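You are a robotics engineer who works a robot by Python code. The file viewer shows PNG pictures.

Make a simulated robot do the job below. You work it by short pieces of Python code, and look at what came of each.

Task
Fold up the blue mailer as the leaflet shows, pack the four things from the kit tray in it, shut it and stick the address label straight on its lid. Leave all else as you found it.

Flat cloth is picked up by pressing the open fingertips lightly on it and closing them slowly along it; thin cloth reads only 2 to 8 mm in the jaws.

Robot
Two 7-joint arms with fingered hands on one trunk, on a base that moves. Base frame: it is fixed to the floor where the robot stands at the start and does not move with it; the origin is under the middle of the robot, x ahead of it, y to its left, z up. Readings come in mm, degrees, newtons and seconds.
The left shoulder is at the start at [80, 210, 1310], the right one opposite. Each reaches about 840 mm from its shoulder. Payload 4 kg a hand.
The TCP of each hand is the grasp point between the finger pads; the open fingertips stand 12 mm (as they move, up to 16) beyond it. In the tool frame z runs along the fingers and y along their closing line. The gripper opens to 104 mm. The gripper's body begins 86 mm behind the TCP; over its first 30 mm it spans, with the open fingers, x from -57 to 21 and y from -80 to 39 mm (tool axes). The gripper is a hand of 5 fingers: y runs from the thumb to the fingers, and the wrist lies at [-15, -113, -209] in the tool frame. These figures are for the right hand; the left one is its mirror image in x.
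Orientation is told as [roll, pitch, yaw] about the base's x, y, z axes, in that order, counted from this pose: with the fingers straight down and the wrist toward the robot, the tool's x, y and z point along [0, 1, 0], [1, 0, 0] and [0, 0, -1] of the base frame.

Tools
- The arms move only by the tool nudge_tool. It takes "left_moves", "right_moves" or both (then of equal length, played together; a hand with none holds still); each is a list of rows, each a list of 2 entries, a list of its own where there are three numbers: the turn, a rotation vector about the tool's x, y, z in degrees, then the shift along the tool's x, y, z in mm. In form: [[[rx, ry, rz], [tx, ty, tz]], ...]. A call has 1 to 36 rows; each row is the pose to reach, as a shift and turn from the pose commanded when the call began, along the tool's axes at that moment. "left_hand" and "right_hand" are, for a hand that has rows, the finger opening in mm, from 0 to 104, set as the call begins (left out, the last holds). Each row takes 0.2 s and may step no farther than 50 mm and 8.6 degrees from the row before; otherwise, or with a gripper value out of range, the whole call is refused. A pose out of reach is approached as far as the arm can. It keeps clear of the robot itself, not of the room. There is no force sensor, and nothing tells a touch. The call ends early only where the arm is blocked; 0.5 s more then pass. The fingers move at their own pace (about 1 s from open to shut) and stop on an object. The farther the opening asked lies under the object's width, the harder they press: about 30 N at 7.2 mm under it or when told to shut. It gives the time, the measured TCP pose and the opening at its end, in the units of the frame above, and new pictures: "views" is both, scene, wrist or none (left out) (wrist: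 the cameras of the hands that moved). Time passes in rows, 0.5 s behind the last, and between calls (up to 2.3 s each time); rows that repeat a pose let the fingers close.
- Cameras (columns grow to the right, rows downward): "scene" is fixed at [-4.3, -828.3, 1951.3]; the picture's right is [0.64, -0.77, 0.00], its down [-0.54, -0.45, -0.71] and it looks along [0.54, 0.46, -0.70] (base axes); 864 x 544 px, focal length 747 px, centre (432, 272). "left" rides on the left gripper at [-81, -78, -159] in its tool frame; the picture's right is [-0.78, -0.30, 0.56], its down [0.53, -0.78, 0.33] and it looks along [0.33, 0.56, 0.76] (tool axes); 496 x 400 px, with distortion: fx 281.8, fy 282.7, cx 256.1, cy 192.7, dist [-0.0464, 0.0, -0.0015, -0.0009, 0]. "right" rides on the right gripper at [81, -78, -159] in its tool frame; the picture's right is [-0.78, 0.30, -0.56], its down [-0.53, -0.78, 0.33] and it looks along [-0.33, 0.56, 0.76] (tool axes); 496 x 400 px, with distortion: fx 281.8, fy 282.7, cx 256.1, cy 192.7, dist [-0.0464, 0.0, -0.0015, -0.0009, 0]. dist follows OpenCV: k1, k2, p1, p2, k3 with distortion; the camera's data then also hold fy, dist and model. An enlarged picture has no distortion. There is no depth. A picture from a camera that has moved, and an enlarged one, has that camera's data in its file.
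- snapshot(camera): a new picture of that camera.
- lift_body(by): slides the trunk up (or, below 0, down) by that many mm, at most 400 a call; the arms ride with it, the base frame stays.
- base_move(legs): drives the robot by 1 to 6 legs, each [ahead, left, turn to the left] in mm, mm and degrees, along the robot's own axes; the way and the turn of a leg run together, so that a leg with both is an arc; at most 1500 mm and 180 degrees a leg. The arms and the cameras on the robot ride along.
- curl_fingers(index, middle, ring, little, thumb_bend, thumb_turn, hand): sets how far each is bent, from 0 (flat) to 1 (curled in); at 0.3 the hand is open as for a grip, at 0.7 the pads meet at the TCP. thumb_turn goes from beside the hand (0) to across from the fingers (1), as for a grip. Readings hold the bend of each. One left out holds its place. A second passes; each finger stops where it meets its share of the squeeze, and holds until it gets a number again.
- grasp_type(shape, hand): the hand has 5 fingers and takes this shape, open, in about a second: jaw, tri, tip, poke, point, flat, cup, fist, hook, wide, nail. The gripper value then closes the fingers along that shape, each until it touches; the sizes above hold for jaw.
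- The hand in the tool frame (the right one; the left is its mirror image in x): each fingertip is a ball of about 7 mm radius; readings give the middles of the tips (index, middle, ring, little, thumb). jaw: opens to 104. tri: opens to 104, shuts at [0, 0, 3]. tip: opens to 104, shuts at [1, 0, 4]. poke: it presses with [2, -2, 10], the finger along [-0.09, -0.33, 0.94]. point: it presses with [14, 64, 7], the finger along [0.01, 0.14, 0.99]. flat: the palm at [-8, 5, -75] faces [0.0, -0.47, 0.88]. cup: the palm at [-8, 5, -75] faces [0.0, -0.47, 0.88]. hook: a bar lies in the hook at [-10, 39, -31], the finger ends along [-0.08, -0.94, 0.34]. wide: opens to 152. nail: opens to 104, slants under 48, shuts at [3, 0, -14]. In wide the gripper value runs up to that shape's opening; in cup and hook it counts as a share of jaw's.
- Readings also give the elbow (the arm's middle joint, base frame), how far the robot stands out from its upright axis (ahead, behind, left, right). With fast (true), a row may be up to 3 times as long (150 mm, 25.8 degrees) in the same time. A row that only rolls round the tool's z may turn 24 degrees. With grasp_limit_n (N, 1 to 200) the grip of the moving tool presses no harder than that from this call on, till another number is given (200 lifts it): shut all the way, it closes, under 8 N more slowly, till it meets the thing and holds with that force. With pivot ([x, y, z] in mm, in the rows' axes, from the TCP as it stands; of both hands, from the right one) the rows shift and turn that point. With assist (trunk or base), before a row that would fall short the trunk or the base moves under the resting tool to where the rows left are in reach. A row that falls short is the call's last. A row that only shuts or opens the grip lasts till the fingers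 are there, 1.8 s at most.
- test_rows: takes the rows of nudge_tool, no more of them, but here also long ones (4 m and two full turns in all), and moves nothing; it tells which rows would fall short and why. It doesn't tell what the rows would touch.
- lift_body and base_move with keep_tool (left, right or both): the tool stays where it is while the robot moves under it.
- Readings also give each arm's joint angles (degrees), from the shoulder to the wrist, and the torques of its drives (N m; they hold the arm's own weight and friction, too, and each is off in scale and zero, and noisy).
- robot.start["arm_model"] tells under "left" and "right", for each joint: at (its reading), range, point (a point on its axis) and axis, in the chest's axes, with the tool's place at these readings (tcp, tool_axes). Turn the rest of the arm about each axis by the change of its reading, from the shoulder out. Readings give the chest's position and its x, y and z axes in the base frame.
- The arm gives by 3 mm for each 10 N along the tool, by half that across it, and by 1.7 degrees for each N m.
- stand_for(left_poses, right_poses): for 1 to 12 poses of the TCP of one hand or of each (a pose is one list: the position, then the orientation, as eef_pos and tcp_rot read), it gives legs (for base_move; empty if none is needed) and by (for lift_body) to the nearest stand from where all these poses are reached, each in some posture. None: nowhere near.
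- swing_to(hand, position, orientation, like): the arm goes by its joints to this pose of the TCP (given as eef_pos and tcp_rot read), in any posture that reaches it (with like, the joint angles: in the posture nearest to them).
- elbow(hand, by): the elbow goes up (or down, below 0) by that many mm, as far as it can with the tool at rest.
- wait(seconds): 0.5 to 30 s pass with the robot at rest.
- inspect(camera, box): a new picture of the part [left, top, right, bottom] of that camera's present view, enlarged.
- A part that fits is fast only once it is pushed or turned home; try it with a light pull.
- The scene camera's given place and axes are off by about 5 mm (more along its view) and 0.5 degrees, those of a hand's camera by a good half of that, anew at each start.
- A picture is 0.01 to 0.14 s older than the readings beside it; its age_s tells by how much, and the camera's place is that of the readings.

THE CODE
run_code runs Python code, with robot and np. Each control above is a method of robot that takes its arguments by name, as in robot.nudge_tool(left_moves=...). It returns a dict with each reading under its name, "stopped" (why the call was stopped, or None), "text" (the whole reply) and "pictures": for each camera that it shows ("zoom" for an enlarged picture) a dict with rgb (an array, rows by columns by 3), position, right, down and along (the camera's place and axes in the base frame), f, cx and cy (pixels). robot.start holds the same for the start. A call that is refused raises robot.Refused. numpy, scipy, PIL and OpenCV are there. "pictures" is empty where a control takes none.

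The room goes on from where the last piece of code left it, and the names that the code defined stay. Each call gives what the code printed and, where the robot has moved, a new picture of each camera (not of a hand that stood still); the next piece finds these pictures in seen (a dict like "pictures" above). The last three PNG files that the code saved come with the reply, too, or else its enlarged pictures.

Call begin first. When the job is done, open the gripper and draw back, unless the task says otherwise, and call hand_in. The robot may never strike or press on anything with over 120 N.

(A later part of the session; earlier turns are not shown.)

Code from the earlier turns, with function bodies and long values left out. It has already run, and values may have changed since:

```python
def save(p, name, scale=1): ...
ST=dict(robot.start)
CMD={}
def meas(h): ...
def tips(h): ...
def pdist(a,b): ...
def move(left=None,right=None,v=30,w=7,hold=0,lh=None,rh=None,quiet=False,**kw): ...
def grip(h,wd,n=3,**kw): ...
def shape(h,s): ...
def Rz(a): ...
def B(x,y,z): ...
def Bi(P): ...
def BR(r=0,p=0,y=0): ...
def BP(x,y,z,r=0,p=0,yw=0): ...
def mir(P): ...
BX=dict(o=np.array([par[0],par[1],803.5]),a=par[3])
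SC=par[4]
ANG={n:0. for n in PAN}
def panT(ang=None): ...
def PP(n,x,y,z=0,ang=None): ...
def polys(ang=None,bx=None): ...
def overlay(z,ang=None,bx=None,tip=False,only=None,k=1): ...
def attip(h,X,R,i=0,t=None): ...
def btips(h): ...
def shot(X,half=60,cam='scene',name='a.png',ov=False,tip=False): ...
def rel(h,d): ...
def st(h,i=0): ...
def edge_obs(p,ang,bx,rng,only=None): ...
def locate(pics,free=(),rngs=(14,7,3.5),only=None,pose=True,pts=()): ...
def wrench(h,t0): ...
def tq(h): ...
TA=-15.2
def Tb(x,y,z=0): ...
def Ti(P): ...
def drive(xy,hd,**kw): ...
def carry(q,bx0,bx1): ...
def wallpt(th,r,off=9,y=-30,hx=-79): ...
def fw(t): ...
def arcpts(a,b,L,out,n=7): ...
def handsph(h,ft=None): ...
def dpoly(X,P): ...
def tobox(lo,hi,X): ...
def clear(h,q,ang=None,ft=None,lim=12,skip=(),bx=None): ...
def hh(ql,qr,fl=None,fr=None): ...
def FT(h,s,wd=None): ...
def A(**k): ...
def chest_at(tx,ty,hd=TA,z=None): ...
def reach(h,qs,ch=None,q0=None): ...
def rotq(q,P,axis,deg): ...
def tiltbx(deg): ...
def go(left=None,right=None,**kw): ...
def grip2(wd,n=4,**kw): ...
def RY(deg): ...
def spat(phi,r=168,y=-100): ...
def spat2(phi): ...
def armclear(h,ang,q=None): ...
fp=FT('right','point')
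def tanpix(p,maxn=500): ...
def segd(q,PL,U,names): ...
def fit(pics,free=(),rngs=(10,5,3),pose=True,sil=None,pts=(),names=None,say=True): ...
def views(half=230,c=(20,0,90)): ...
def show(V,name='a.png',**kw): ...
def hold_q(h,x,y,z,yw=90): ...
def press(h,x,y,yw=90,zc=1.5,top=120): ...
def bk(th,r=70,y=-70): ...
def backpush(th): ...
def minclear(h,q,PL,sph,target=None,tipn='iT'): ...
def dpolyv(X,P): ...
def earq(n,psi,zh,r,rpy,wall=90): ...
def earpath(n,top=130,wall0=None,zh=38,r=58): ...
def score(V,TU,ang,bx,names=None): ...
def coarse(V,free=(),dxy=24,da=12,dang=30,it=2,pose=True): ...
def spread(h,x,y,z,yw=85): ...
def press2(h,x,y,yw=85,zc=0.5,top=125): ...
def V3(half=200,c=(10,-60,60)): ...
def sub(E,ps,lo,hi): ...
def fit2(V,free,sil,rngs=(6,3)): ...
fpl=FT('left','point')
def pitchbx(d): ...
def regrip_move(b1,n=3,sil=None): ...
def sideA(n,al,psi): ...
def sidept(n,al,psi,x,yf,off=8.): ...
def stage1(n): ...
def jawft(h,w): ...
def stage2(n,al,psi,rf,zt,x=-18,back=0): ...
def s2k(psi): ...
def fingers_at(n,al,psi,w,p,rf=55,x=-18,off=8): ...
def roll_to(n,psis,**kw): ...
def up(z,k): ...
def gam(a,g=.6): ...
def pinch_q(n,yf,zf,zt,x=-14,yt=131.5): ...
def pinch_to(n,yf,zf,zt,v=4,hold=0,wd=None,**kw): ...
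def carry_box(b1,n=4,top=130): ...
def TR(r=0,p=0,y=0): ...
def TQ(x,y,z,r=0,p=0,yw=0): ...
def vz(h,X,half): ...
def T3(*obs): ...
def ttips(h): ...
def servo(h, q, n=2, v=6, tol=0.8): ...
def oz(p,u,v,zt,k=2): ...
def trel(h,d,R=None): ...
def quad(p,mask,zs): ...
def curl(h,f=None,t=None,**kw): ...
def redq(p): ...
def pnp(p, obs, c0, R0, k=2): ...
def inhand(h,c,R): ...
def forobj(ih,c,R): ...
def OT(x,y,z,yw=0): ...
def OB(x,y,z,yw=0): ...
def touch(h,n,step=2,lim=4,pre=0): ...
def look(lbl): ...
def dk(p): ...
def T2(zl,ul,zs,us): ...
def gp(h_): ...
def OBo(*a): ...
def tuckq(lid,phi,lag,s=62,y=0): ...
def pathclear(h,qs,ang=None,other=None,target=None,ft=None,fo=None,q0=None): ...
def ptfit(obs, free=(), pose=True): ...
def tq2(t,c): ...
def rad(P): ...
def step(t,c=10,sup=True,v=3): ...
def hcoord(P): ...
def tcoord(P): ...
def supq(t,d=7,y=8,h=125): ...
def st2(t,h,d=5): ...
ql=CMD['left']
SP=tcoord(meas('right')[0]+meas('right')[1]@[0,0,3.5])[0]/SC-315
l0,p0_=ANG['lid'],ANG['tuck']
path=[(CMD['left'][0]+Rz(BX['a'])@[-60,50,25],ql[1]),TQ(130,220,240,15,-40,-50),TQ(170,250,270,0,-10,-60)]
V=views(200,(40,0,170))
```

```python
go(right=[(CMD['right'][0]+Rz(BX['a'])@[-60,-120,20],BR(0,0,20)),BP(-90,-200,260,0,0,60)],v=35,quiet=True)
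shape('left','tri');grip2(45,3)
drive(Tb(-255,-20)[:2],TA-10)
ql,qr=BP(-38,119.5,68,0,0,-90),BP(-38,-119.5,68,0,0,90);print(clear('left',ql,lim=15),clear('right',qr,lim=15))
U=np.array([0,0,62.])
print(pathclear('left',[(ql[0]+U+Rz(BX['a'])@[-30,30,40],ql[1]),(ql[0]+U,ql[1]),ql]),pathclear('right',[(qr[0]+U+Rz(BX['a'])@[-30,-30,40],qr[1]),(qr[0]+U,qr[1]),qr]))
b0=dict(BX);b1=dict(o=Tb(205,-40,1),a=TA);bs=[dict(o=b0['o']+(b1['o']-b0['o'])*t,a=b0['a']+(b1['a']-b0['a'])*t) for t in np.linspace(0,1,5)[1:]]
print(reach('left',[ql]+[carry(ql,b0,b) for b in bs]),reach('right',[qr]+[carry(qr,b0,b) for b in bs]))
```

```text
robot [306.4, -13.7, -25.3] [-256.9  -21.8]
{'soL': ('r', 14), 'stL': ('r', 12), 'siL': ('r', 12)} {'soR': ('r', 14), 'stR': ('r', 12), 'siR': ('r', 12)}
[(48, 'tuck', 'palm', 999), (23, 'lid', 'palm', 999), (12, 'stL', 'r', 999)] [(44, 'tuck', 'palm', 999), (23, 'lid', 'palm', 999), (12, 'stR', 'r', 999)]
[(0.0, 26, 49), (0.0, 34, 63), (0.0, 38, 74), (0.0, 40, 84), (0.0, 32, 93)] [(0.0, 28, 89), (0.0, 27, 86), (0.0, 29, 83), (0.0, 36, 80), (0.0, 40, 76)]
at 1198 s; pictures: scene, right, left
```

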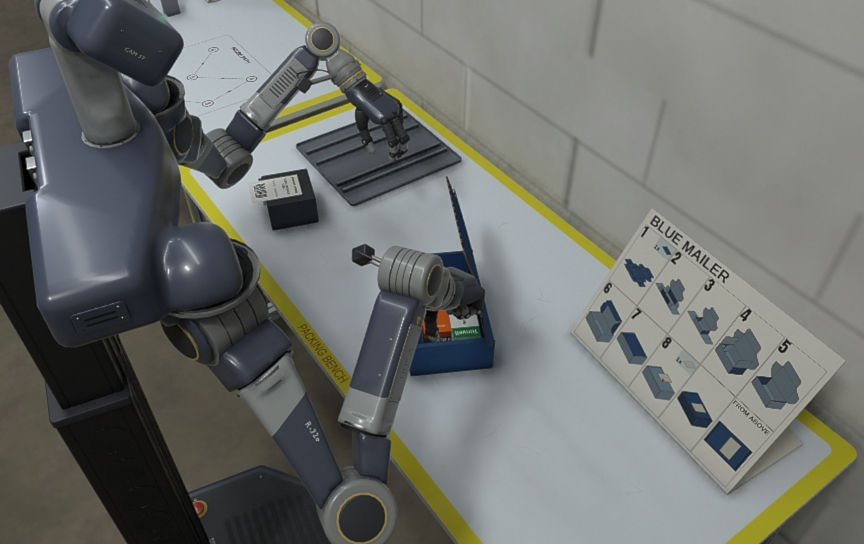

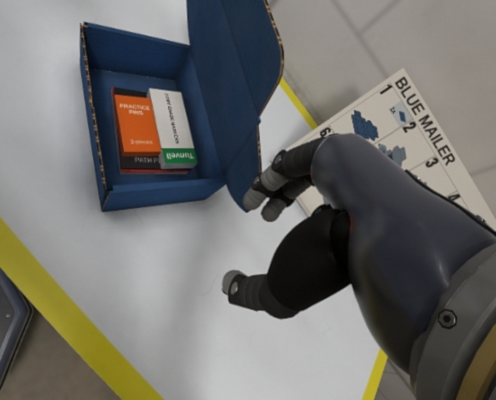

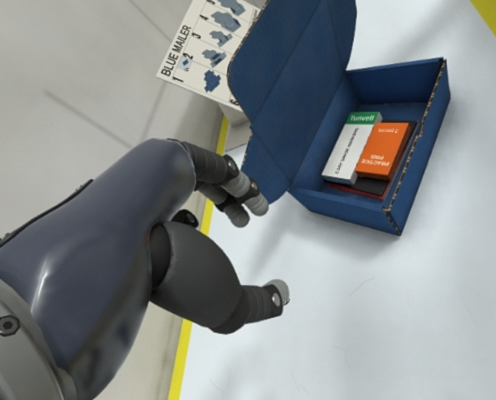

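```python
go(left=[(ql[0]+U+Rz(BX['a'])@[-30,30,40],ql[1]),(ql[0]+U,ql[1])],right=[(qr[0]+U+Rz(BX['a'])@[-30,-30,40],qr[1]),(qr[0]+U,qr[1])],v=30,quiet=True)
go(left=ql,right=qr,v=15,quiet=True)
grip2(0,5,grasp_limit_n=10);print(ST['left_grip_width'],ST['right_grip_width'])
go(left=[carry(ql,b0,b) for b in bs],right=[carry(qr,b0,b) for b in bs],v=8,w=2,quiet=True)
BX.update(b1);grip2(45,3,grasp_limit_n=200)
move(left=rel('left',[0,0,65]),right=rel('right',[0,0,65]),v=20,quiet=True)
move(left=BP(-70,200,230,0,0,-70),right=BP(-70,-200,230,0,0,70),v=30,quiet=True)
V=views(200,(40,0,140));coarse(V,[],dxy=9,da=6);fit(V,['lid','tuck','lfL','lfR','back','front']);show(V);print(Ti(BX['o']),BX['a']-TA)
```

```text
2.6 5.2
sil [30, 34, 37] tan [289, 2, 135] med 0.20 moved [7.5 1.9] 0.2 {'lid': 15.1, 'tuck': 3.2, 'lfL': 1.0, 'lfR': 4.9, 'back': 91.2, 'front': 87.8}
[205.4 -44.2   1. ] -0.763276201713369
at 1215 s; pictures: scene, right, left, a.png
```

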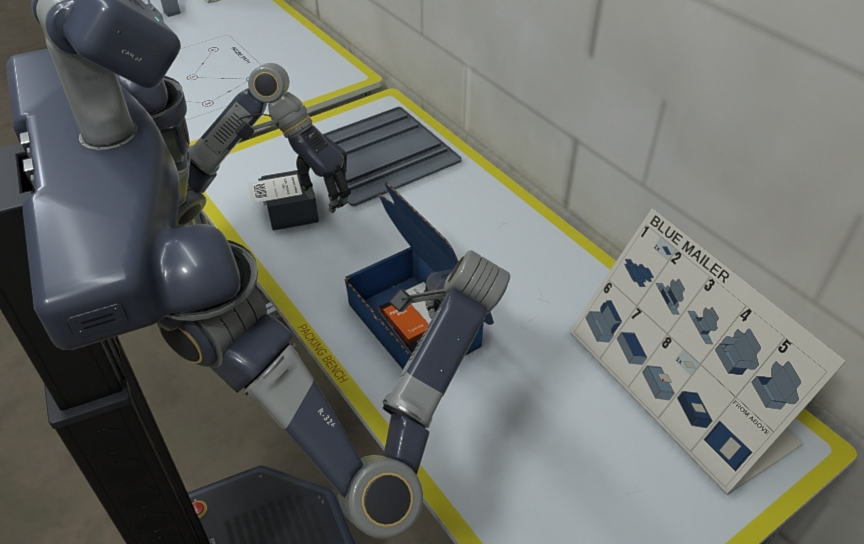

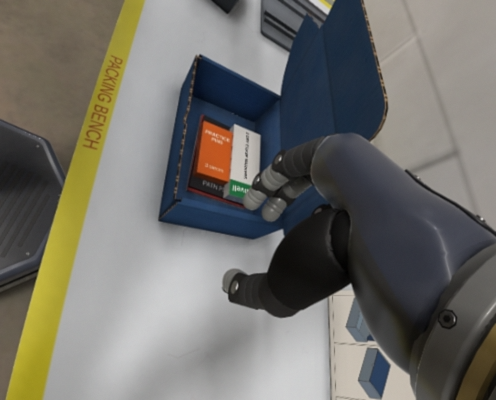

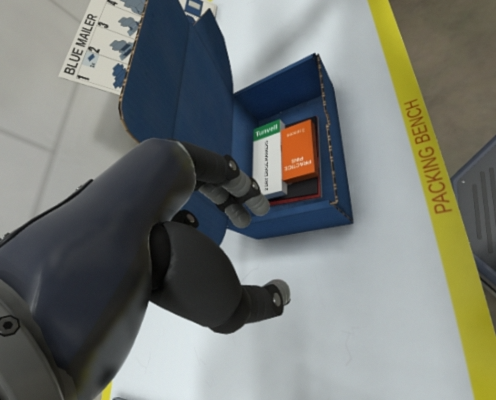

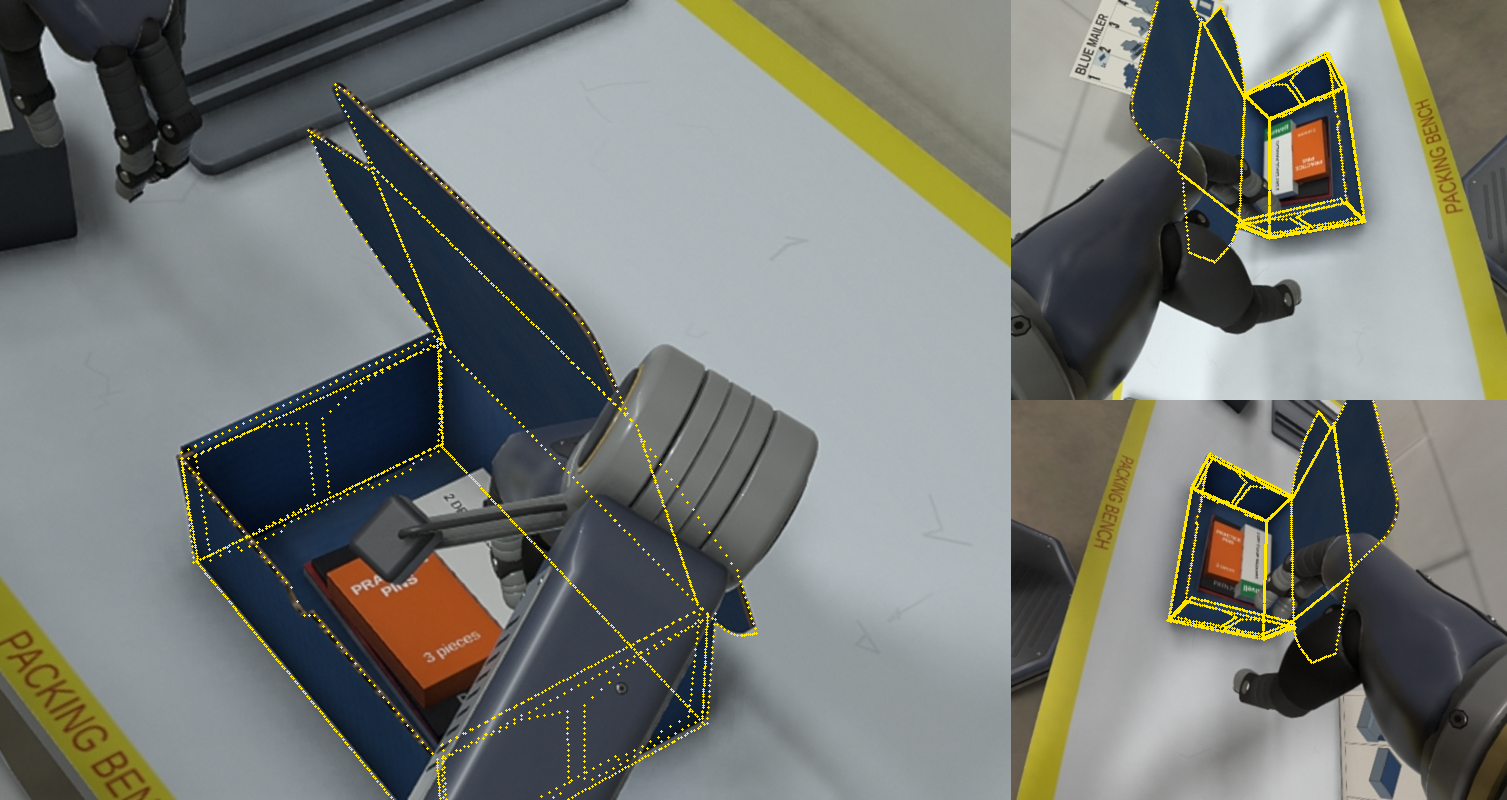

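```python
drive(Tb(-300,-40)[:2],TA)
def holdq(h,z=64,x=-40): return BP(x,119.5,z,0,0,-90) if h=='left' else BP(x,-119.5,z,0,0,90)
ftL,ftR=FT('left','tri',0),FT('right','tri',0)
TP=[(ANG['lid'],ANG['tuck'],0),(8,2,-24),(4,25,-26),(0,50,-24),(-4,75,-5),(-9,100,13)]
for t in TP:
    q,a=tuckq(*t,s=37);print(t,Bi(q[0]),Bi(q[0]+q[1]@[-15,-113,-209]),clear('right',q,a,ftR,lim=15),hh(holdq('left'),q,ftL,ftR),clear('left',holdq('left'),a,ftL,lim=15,skip=('soL','siL','stL','feL','beL')))
print(reach('right',[tuckq(*t,s=37)[0] for t in TP]),reach('left',holdq('left')))
q0=tuckq(*TP[0],s=37)[0];u=q0[1]@[0,0,-1.]
pr=[BP(-80,-170,340,0,-10,20),(q0[0]+85*u+Rz(BX['a'])@[-10,-40,10],q0[1]),(q0[0]+62*u,q0[1])]
pl=[holdq('left',170,-60),holdq('left',125)]
print(pathclear('right',pr),pathclear('left',pl))
```

```text
robot [258.7, -24.3, -15.4] [-300.1  -44.5]
(15.078601358165304, 3.178034622788753, 0) [ 20.4   0.  269.9] [-155.7  -15.   429.3] {'tuck': ('mT', -8)} ('palm', 'iT', 130) {}
(8, 2, -24) [ 43.3   0.  275. ] [-169.5  -15.   380.7] {'tuck': ('mT', -8)} ('wrist', 'cam', 123) {}
(4, 25, -26) [ 41.6   0.  271.1] [-194.9  -15.   293.6] {'tuck': ('mT', -8)} ('cam', 'cam', 85) {}
(0, 50, -24) [ 41.6   0.  261.8] [-189.3  -15.   206. ] {'tuck': ('mT', -8)} ('cam', 'cam', 68) {}
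(-4, 75, -5) [ 45.9  -0.  249.6] [-182.9  -15.   185.8] {'tuck': ('mT', -8)} ('palm', 'cam', 65) {}
(-9, 100, 13) [ 57.6  -0.  235.5] [-168.9  -15.   163.7] {'tuck': ('tT', -8)} ('palm', 'cam', 45) {}
[(0.0, 32, 103), (0.0, 43, 103), (0.0, 47, 99), (0.0, 44, 85), (0.0, 42, 80), (0.0, 51, 73)] [(0.0, 28, 73)]
[(43, 'tuck', 'l', 999), (49, 'tuck', 'iT', 999), (29, 'tuck', 'iT', 999)] [(25, 'tuck', 'palm', 999), (21, 'lfL', 'palm', 999)]
at 1217 s; pictures: scene, right, left
```

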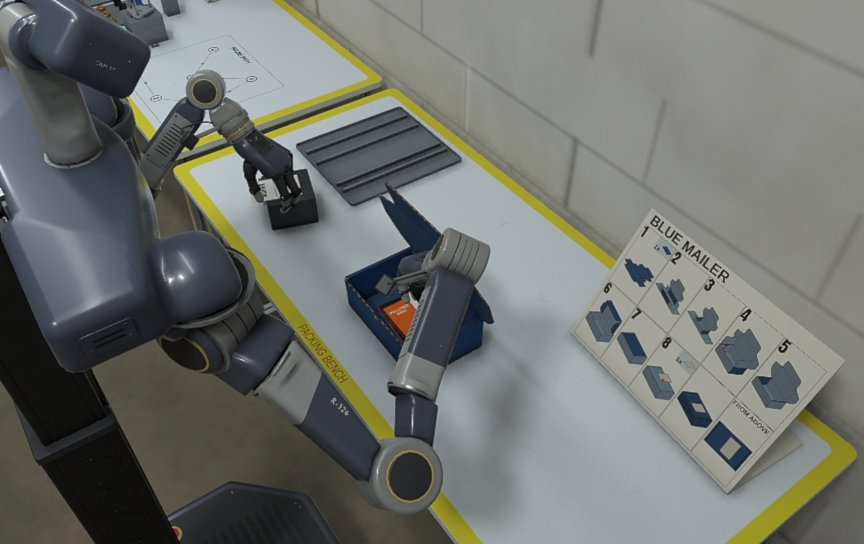

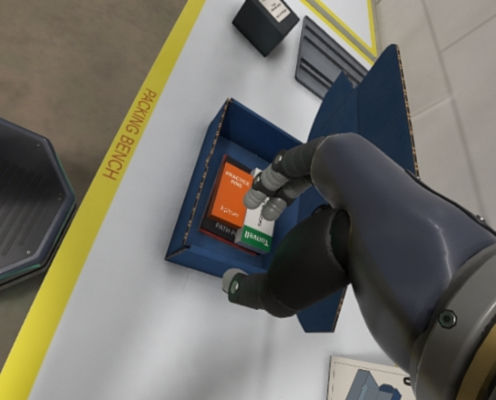

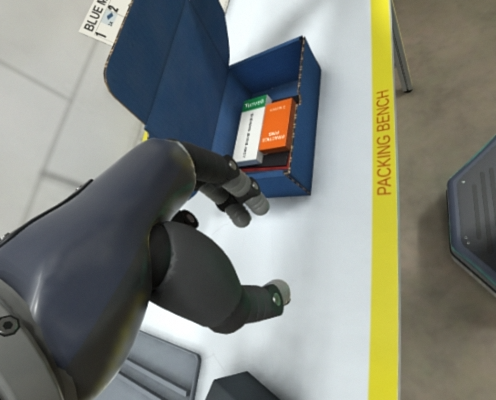

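```python
go(left=pl,right=pr,v=35,quiet=True)
V=views(200,(40,0,140));fit(V,['lid','tuck','lfL','lfR'])
def clamp(h,press=12):
    go(**{h:holdq(h,66)},v=15,quiet=True);servo(h,holdq(h,66),n=1);grip(h,0,5,grasp_limit_n=200);t0=tq(h)
    move(**{h:rel(h,[0,0,-press])},v=3,quiet=True);print(h,'clamp',ST[h+'_grip_width'],wrench(h,t0),Bi(meas(h)[0]))
clamp('left')
q0=tuckq(ANG['lid'],ANG['tuck'],0,s=37)[0];go(right=q0,v=12,quiet=True);servo('right',q0,n=1)
grip('right',0,5);print(ST['right_grip_width'])
go(right=[tuckq(*t,s=37)[0] for t in TP[1:3]],v=5,w=3,quiet=True);print(Bi(meas('right')[0])-Bi(CMD['right'][0]),pdist(meas('right'),CMD['right']),ST['right_fingertips'])
ANG.update(lid=4,tuck=25)
V=views(200,(40,0,170));coarse(V,['tuck','lid'],pose=False,dang=15);fit(V,['lid','tuck']);show(V)
```

```text
sil [31, 26, 13] tan [297, 175, 221] med 0.25 moved [1.9 2.9] 0.6 {'lid': 15.4, 'tuck': 3.4, 'lfL': 0.3, 'lfR': 6.4}
left clamp 0.9 [-3.6  1.2 24. ] [-39.7 119.3  65.5]
0.1
[-1.9 -0.1 -2. ] (np.float64(2.7766083449640546), np.float64(0.9319970038404423)) [[9.1, 6.2, 4.6], [-7.9, 5.5, 2.6], [-25.2, -4.1, -65.3], [-36.5, -4.6, -71.1], [-0.1, -6.0, 2.0]]
sil [5, 26, 10] tan [298, 158, 179] med 0.33 moved [0.6 2. ] -0.5 {'lid': 3.9, 'tuck': 29.7}
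at 1235 s; pictures: scene, right, left, a.png
```

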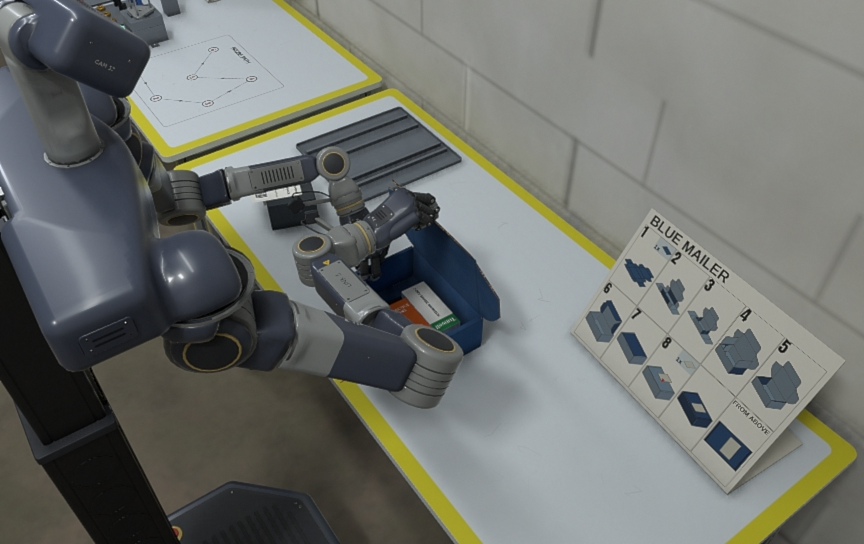

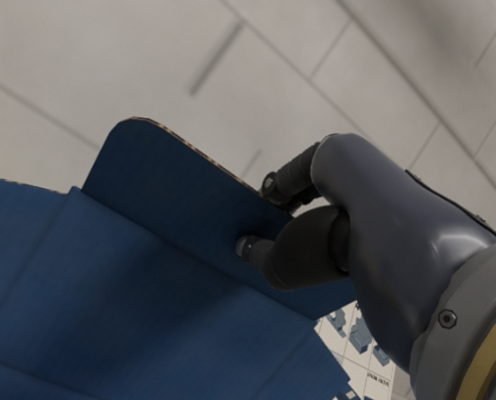

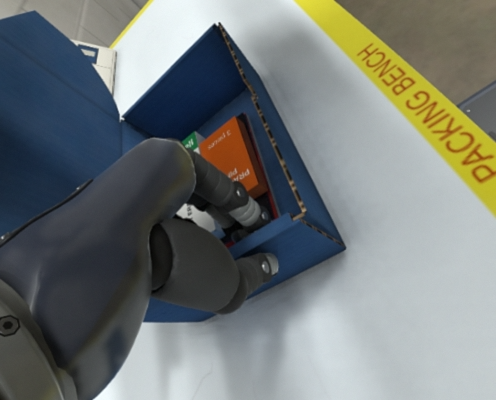

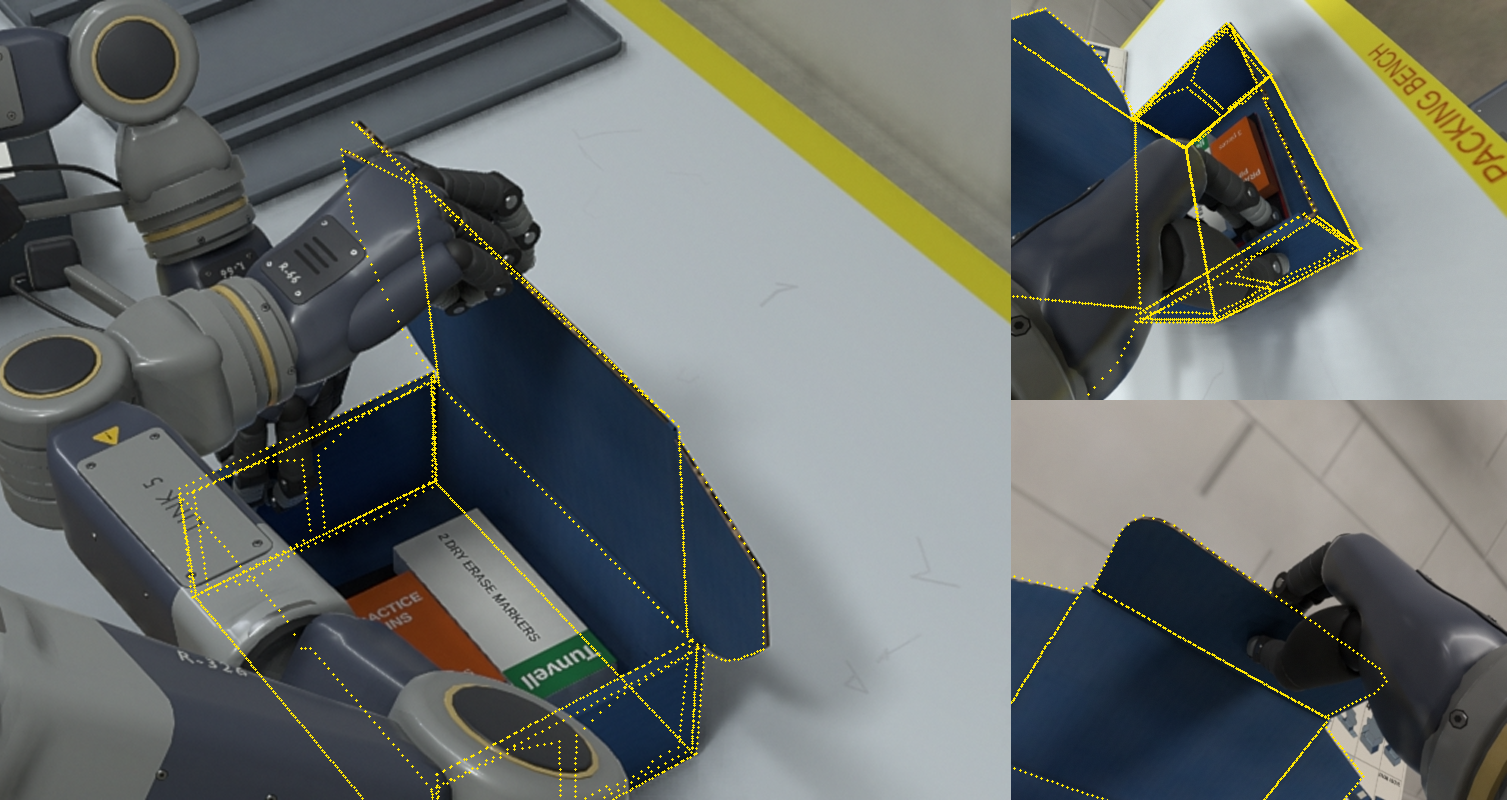

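```python
SP=tcoord(meas('right')[0]+meas('right')[1]@[0,0,3.5])[0]/SC-315;print(SP)
go(right=[tuckq(*t,s=SP)[0] for t in [(0,52,-20),(-4,76,-5)]],v=4,w=3,quiet=True);print(Bi(meas('right')[0])-Bi(CMD['right'][0]),pdist(meas('right'),CMD['right']))
ANG.update(lid=-4,tuck=76)
V=views(200,(40,0,170));coarse(V,['tuck','lid'],pose=False,dang=15);fit(V,['lid','tuck']);show(V)
```

```text
36.66635304052056
[-2.  -0.5  5.2] (np.float64(5.640431393106044), np.float64(0.9053277898803))
sil [8, 12, 11] tan [264, 159, 300] med 0.19 moved [-0.2 -0.5] 0.1 {'lid': -3.3, 'tuck': 65.1}
at 1238 s; pictures: scene, right, a.png
```

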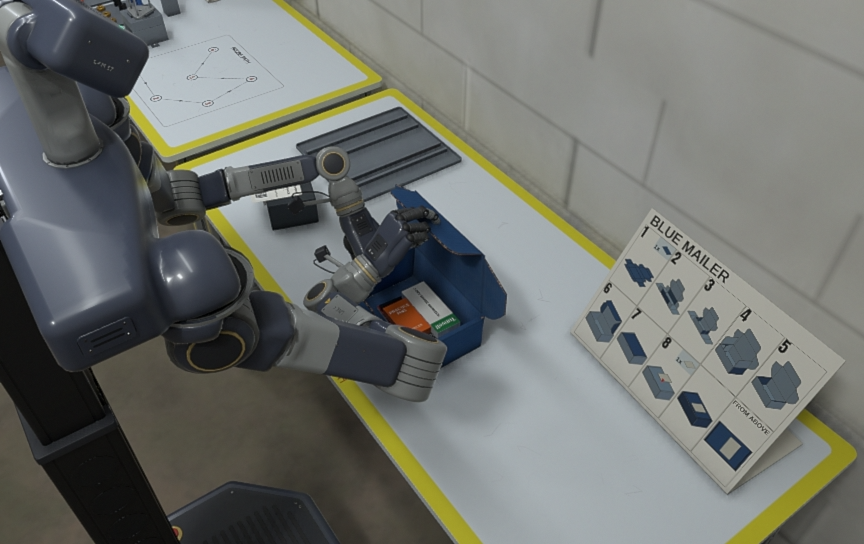

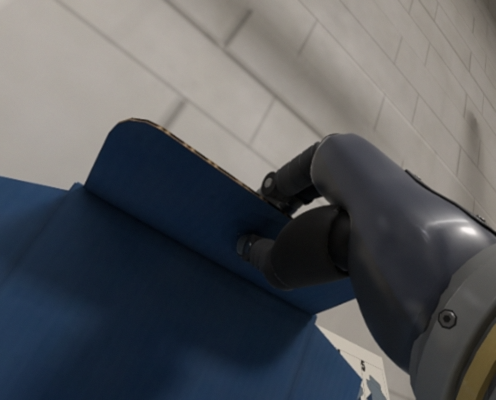

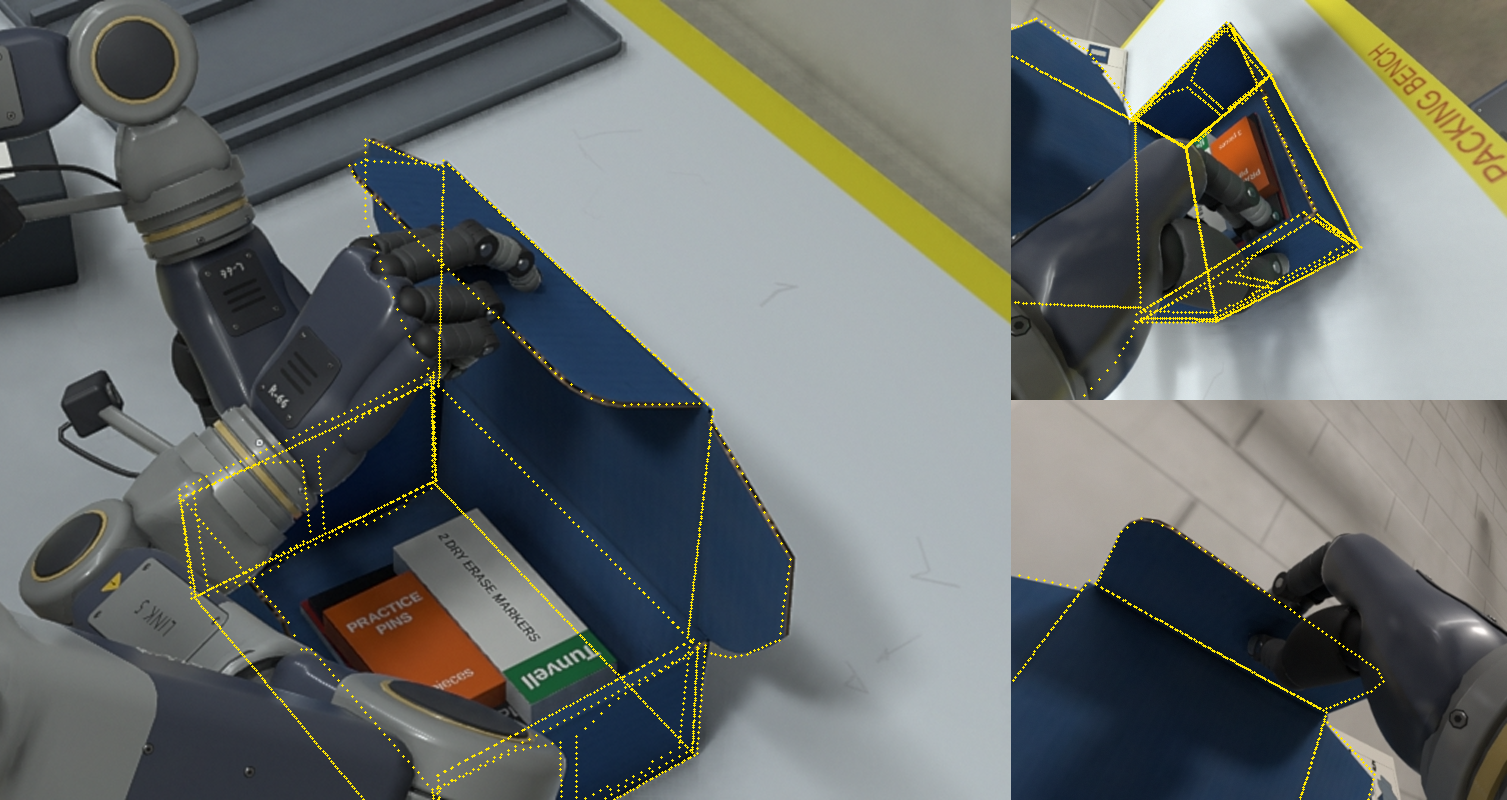

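```python
for t in [(-7,92,5),(-10,107,15)]:
    q,a=tuckq(*t,s=SP);print(hh(meas('left'),q,ftL,ftR),clear('right',q,a,lim=20,skip=('tuck',)))
go(right=[tuckq(*t,s=SP)[0] for t in [(-7,92,5),(-10,107,15)]],v=3,w=3,quiet=True);print(Bi(meas('right')[0])-Bi(CMD['right'][0]),pdist(meas('right'),CMD['right']))
ANG.update(lid=-9,tuck=96)
V=views(200,(40,0,170));coarse(V,['tuck','lid'],pose=False,dang=15);fit(V,['lid','tuck']);show(V)
```

```text
('palm', 'cam', 45) {}
('palm', 'cam', 32) {}
[-1.7 -0.9  3.6] (np.float64(4.06971909505972), np.float64(0.6332051043049411))
sil [9, 11, 15] tan [67, 131, 300] med 0.23 moved [0.5 0. ] 0.2 {'lid': -10.6, 'tuck': 100.3}
at 1240 s; pictures: scene, right, a.png
```

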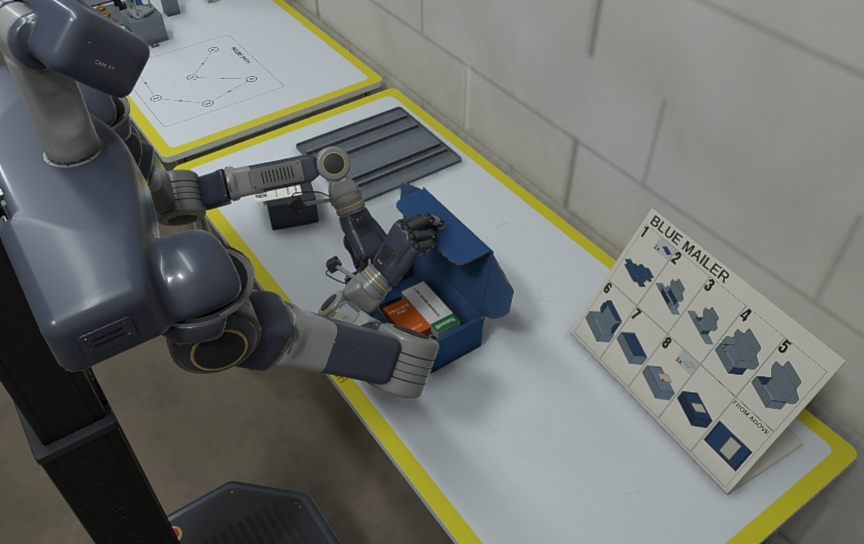

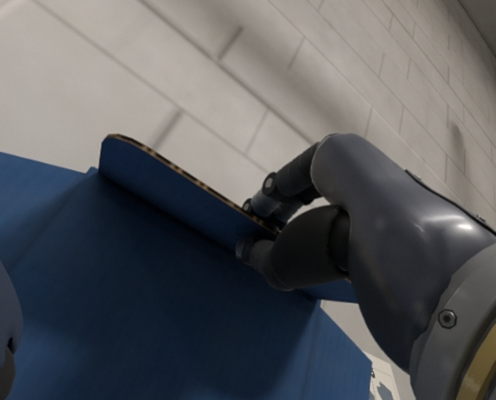

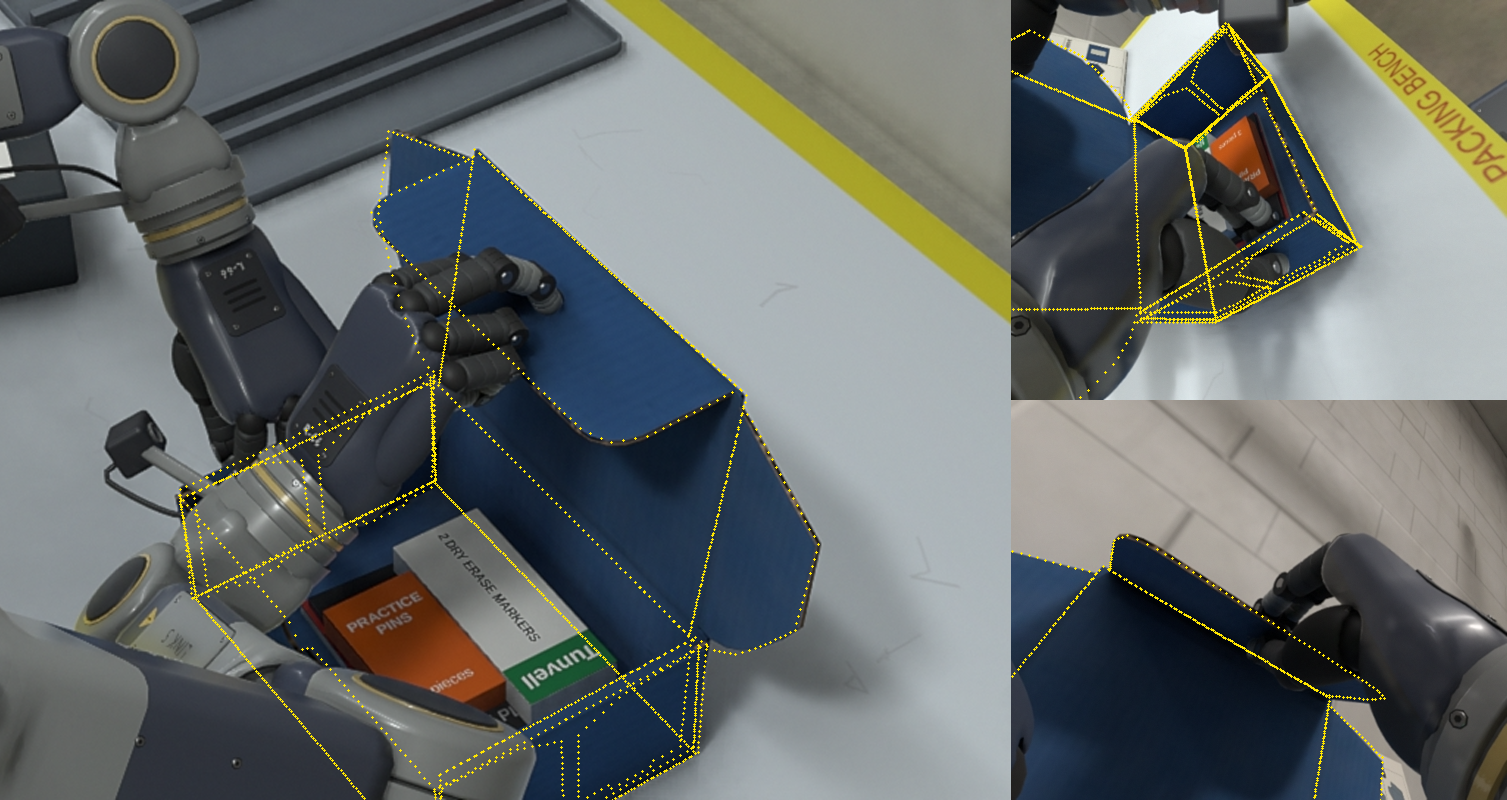

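```python
go(right=[tuckq(*t,s=SP)[0] for t in [(-14,85,0),(-23,72,-2),(-8,70,0)]],v=5,w=3,quiet=True)
grip('right',45,3)
q=CMD['right'];go(right=[(q[0]+q[1]@[0,0,-75],q[1]),BP(-100,-170,300,0,-30,35)],v=25,quiet=True)
ANG.update(lid=-3,tuck=68)
V=views(200,(40,0,170));coarse(V,['tuck','lid'],pose=False,dang=21);fit(V,['lid','tuck','lfL','lfR']);show(V)
```

```text
sil [10, 15, 36] tan [279, 185, 282] med 0.34 moved [-2.9  1.9] -1.4 {'lid': -12.2, 'tuck': 66.4, 'lfL': -6.6, 'lfR': -1.9}
at 1250 s; pictures: scene, right, a.png
```

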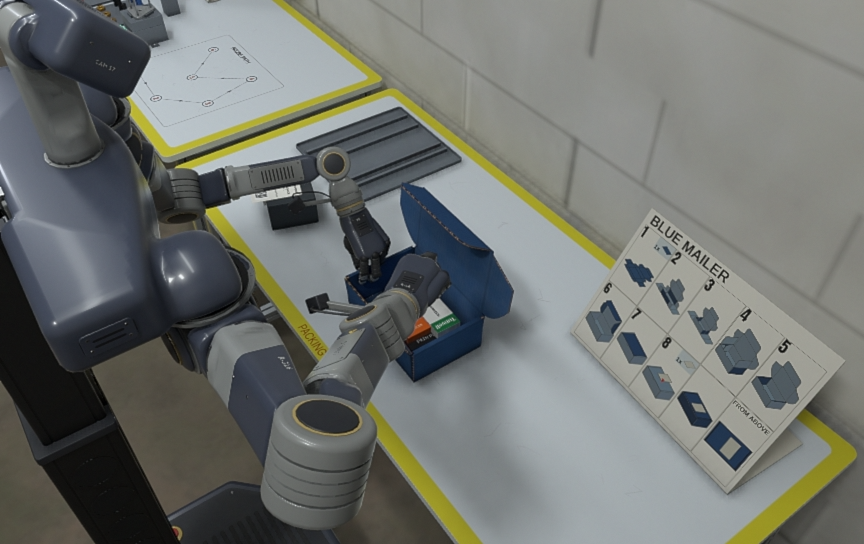

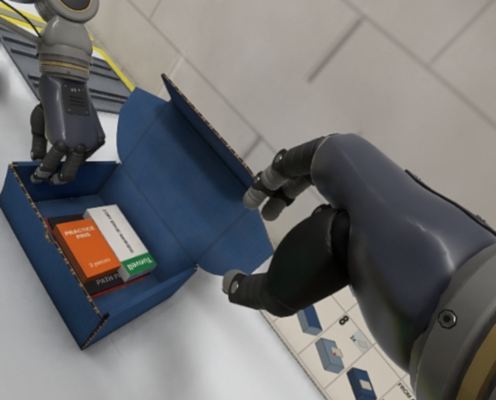

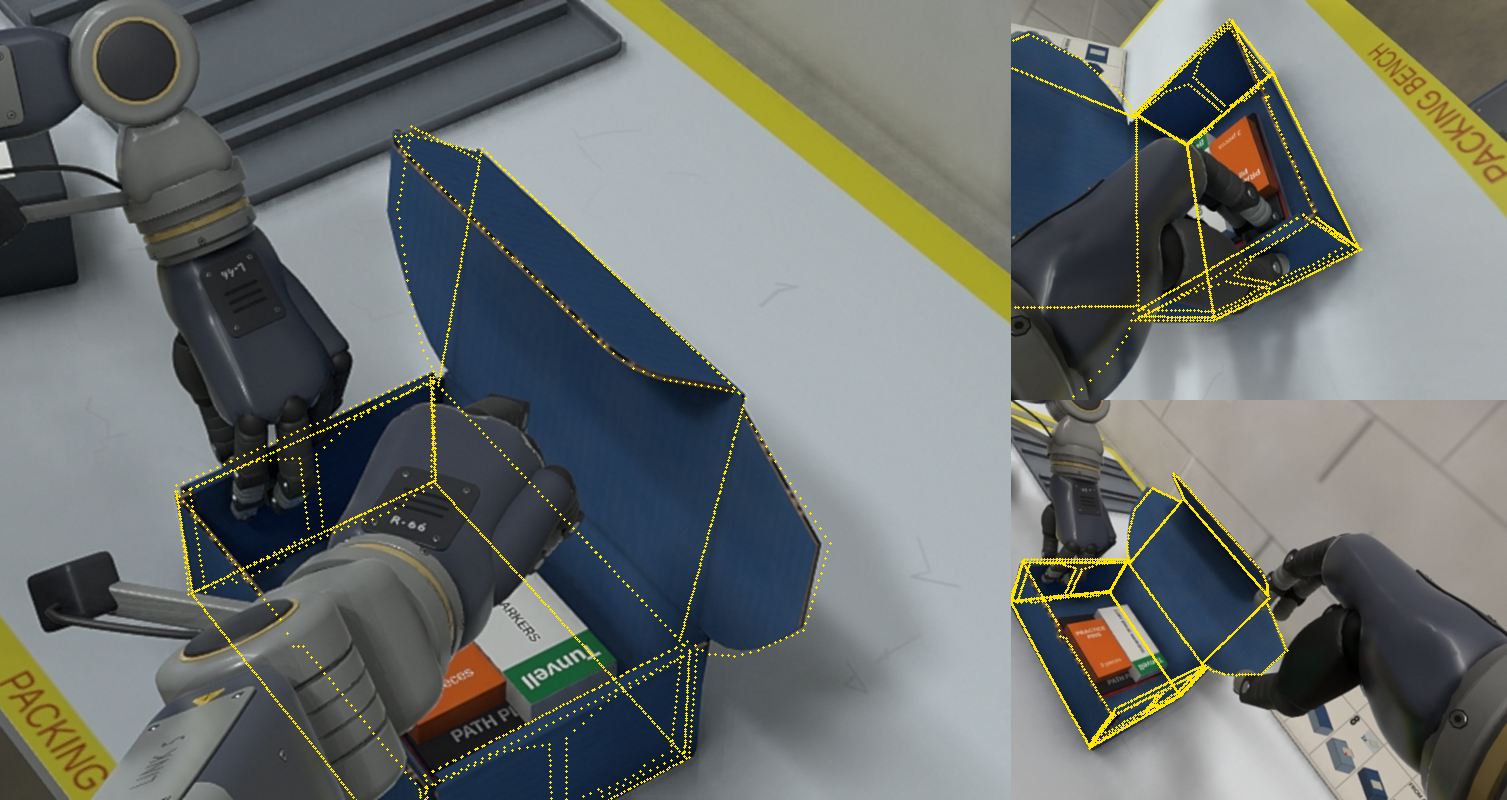

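```python
fit(V[:2],['lid','tuck','lfL','lfR'],rngs=(7,3.5))
ANG.update(lfL=1.,lfR=5.)
shape('right','point')
def flapq(h,al,lid,R,r=60,hh_=76,d=8):
    n='lfR' if h=='right' else 'lfL';sg=-1 if h=='right' else 1
    a=A(lid=lid,**{n:al});return attip(h,B(*PP(n,161.5+hh_,sg*(112+r),-d,a)),R,t=(fp if h=='right' else fpl)[0]),a
L0=ANG['lid']
FP=[(5,L0,63),(20,L0+12,63),(45,L0+13,61),(70,L0+10,59),(95,L0+6,58),(118,L0+1,58)]
def search(h):
    sph=handsph(h,fp if h=='right' else fpl);m=1 if h=='right' else -1;best=[];n='lfR' if h=='right' else 'lfL'
    for yw in(45,60,75,90,105):
        for p in(0,-15,-30):
            for r in(-20,-10,0,10,20):
                R=BR(r*m,p,yw*m);c=99;qs=[];w_=None
                for al,lid,rr in FP:
                    q,a=flapq(h,al,lid,R,rr);qs.append(q);mc=minclear(h,q,polys(a),sph,n)
                    if mc[0]<c: c=mc[0];w_=(al,*map(str,mc[1:]))
                    if c<3: break
                if c>=3:
                    rr=reach(h,qs)
                    if max(x[0] for x in rr)<1: best.append((round(c),min(x[1] for x in rr),r*m,p,yw*m,w_))
    return sorted(best,reverse=True)[:14]
for b in search('right'): print(b)
```

```text
sil [16, 21] tan [298, 187] med 0.20 moved [ 1.7 -1.4] 0.9 {'lid': -11.3, 'tuck': 65.7, 'lfL': -5.1, 'lfR': 4.9}
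(9, 24, 20, 0, 45, (5, 'lfR', 'i'))
(9, 22, 20, -15, 60, (5, 'lfR', 'i'))
(9, 20, 20, 0, 60, (118, 'lfR', 'i'))
(8, 19, 10, 0, 75, (118, 'lfR', 'i'))
(8, 18, 10, -15, 75, (5, 'lfR', 'i'))
(8, 16, 20, -30, 60, (5, 'lfR', 'i'))
(7, 27, 20, -15, 45, (5, 'lfR', 'i'))
(6, 29, 20, -30, 45, (5, 'lfR', 'i'))
(6, 26, 10, -30, 60, (5, 'lfR', 'i'))
(6, 24, 10, 0, 60, (5, 'lfR', 'i'))
(5, 26, 10, -15, 60, (5, 'lfR', 'i'))
(5, 23, 0, -30, 75, (5, 'lfR', 'i'))
(4, 34, 10, -30, 45, (5, 'lfR', 'i'))
(4, 25, 10, 0, 45, (5, 'lfR', 'i'))
at 1251 s; pictures: scene, right
```

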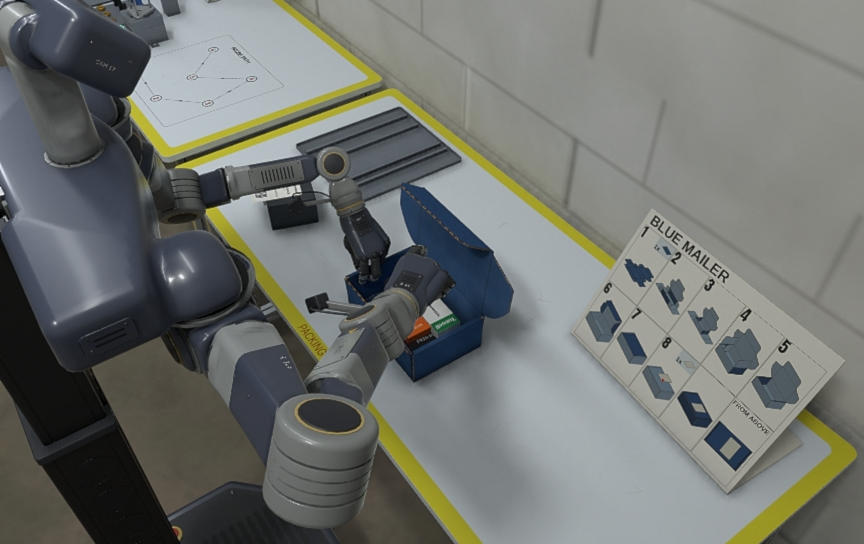

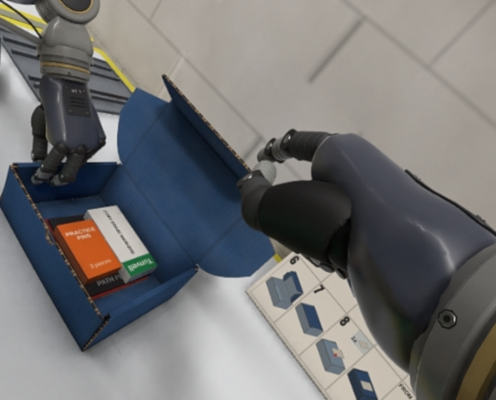

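```python
Rf=BR(20,-15,60)
path=[BP(-40,-260,250,15,-15,55),flapq('right',5,L0,Rf,115,d=22)[0],flapq('right',5,L0,Rf,62,d=20)[0]]
print(pathclear('right',path,target='lfR'))
go(right=path,v=30);
V=views(170,(60,-60,150));save(overlay(V[2],k=2),'b.png')
R_,t_=panT(ANG)['lfR'];print(R_.T@(btips('right')[0]-t_))
```

```text
[(99, 999), (43, 'lfR', 'i', 999), (15, 'lfR', 'tT', 999)]
right at [ 767.6 -400.3  936.5] err [ 0.1  0.1 -2.8] rot err 0.1 grip 95.9 q [  36.   73. -103.   28.  -29.   75.   98.]
[ 236.1 -174.7  -19.2]
at 1255 s; pictures: scene, right, b.png
```

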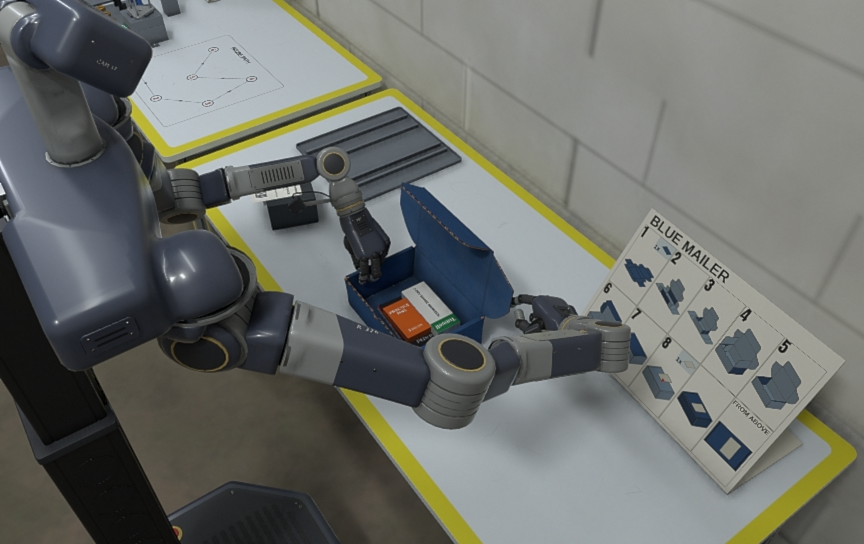

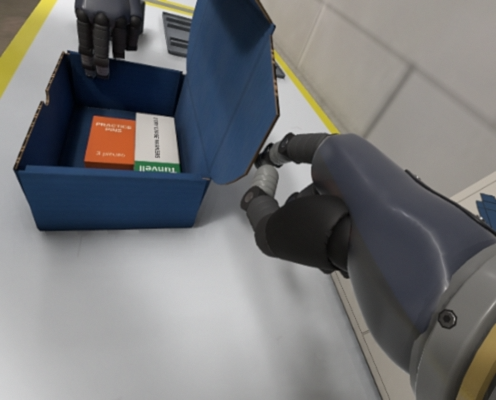

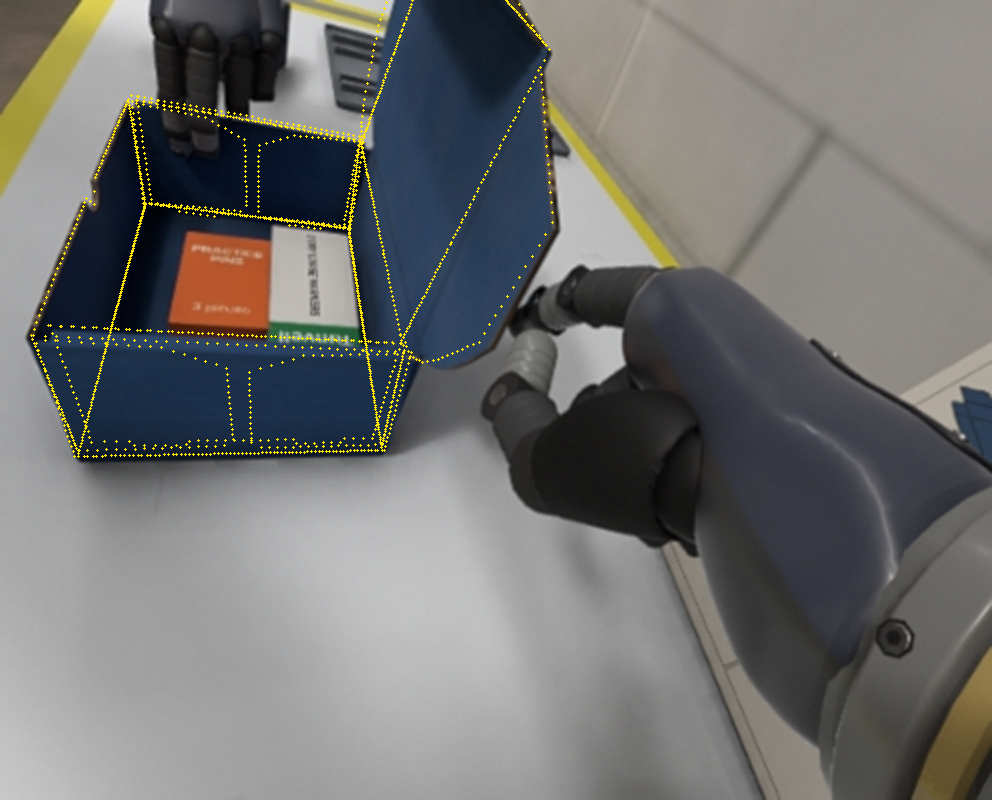

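```python
print(clear('right',meas('right'),lim=80).get('leaf'))
go(right=[flapq('right',al,lid,Rf,rr)[0] for al,lid,rr in FP[:3]],v=5,w=3,quiet=True)
ANG.update(lid=L0+13,lfR=45)
V=views(190,(50,-40,150));coarse(V,['lid','lfR'],pose=False,dang=21);fit(V,['lid','tuck','lfR']);show(V)
R_,t_=panT(ANG)['lfR'];print(R_.T@(btips('right')[0]-t_))
```

```text
('palm', 68)
sil [21, 21, 14] tan [282, 175, 279] med 0.31 moved [-1.9 -1.1] -1.0 {'lid': 6.3, 'tuck': 63.0, 'lfR': 39.5}
[ 240.  -167.4   -9.3]
at 1258 s; pictures: scene, right, a.png
```

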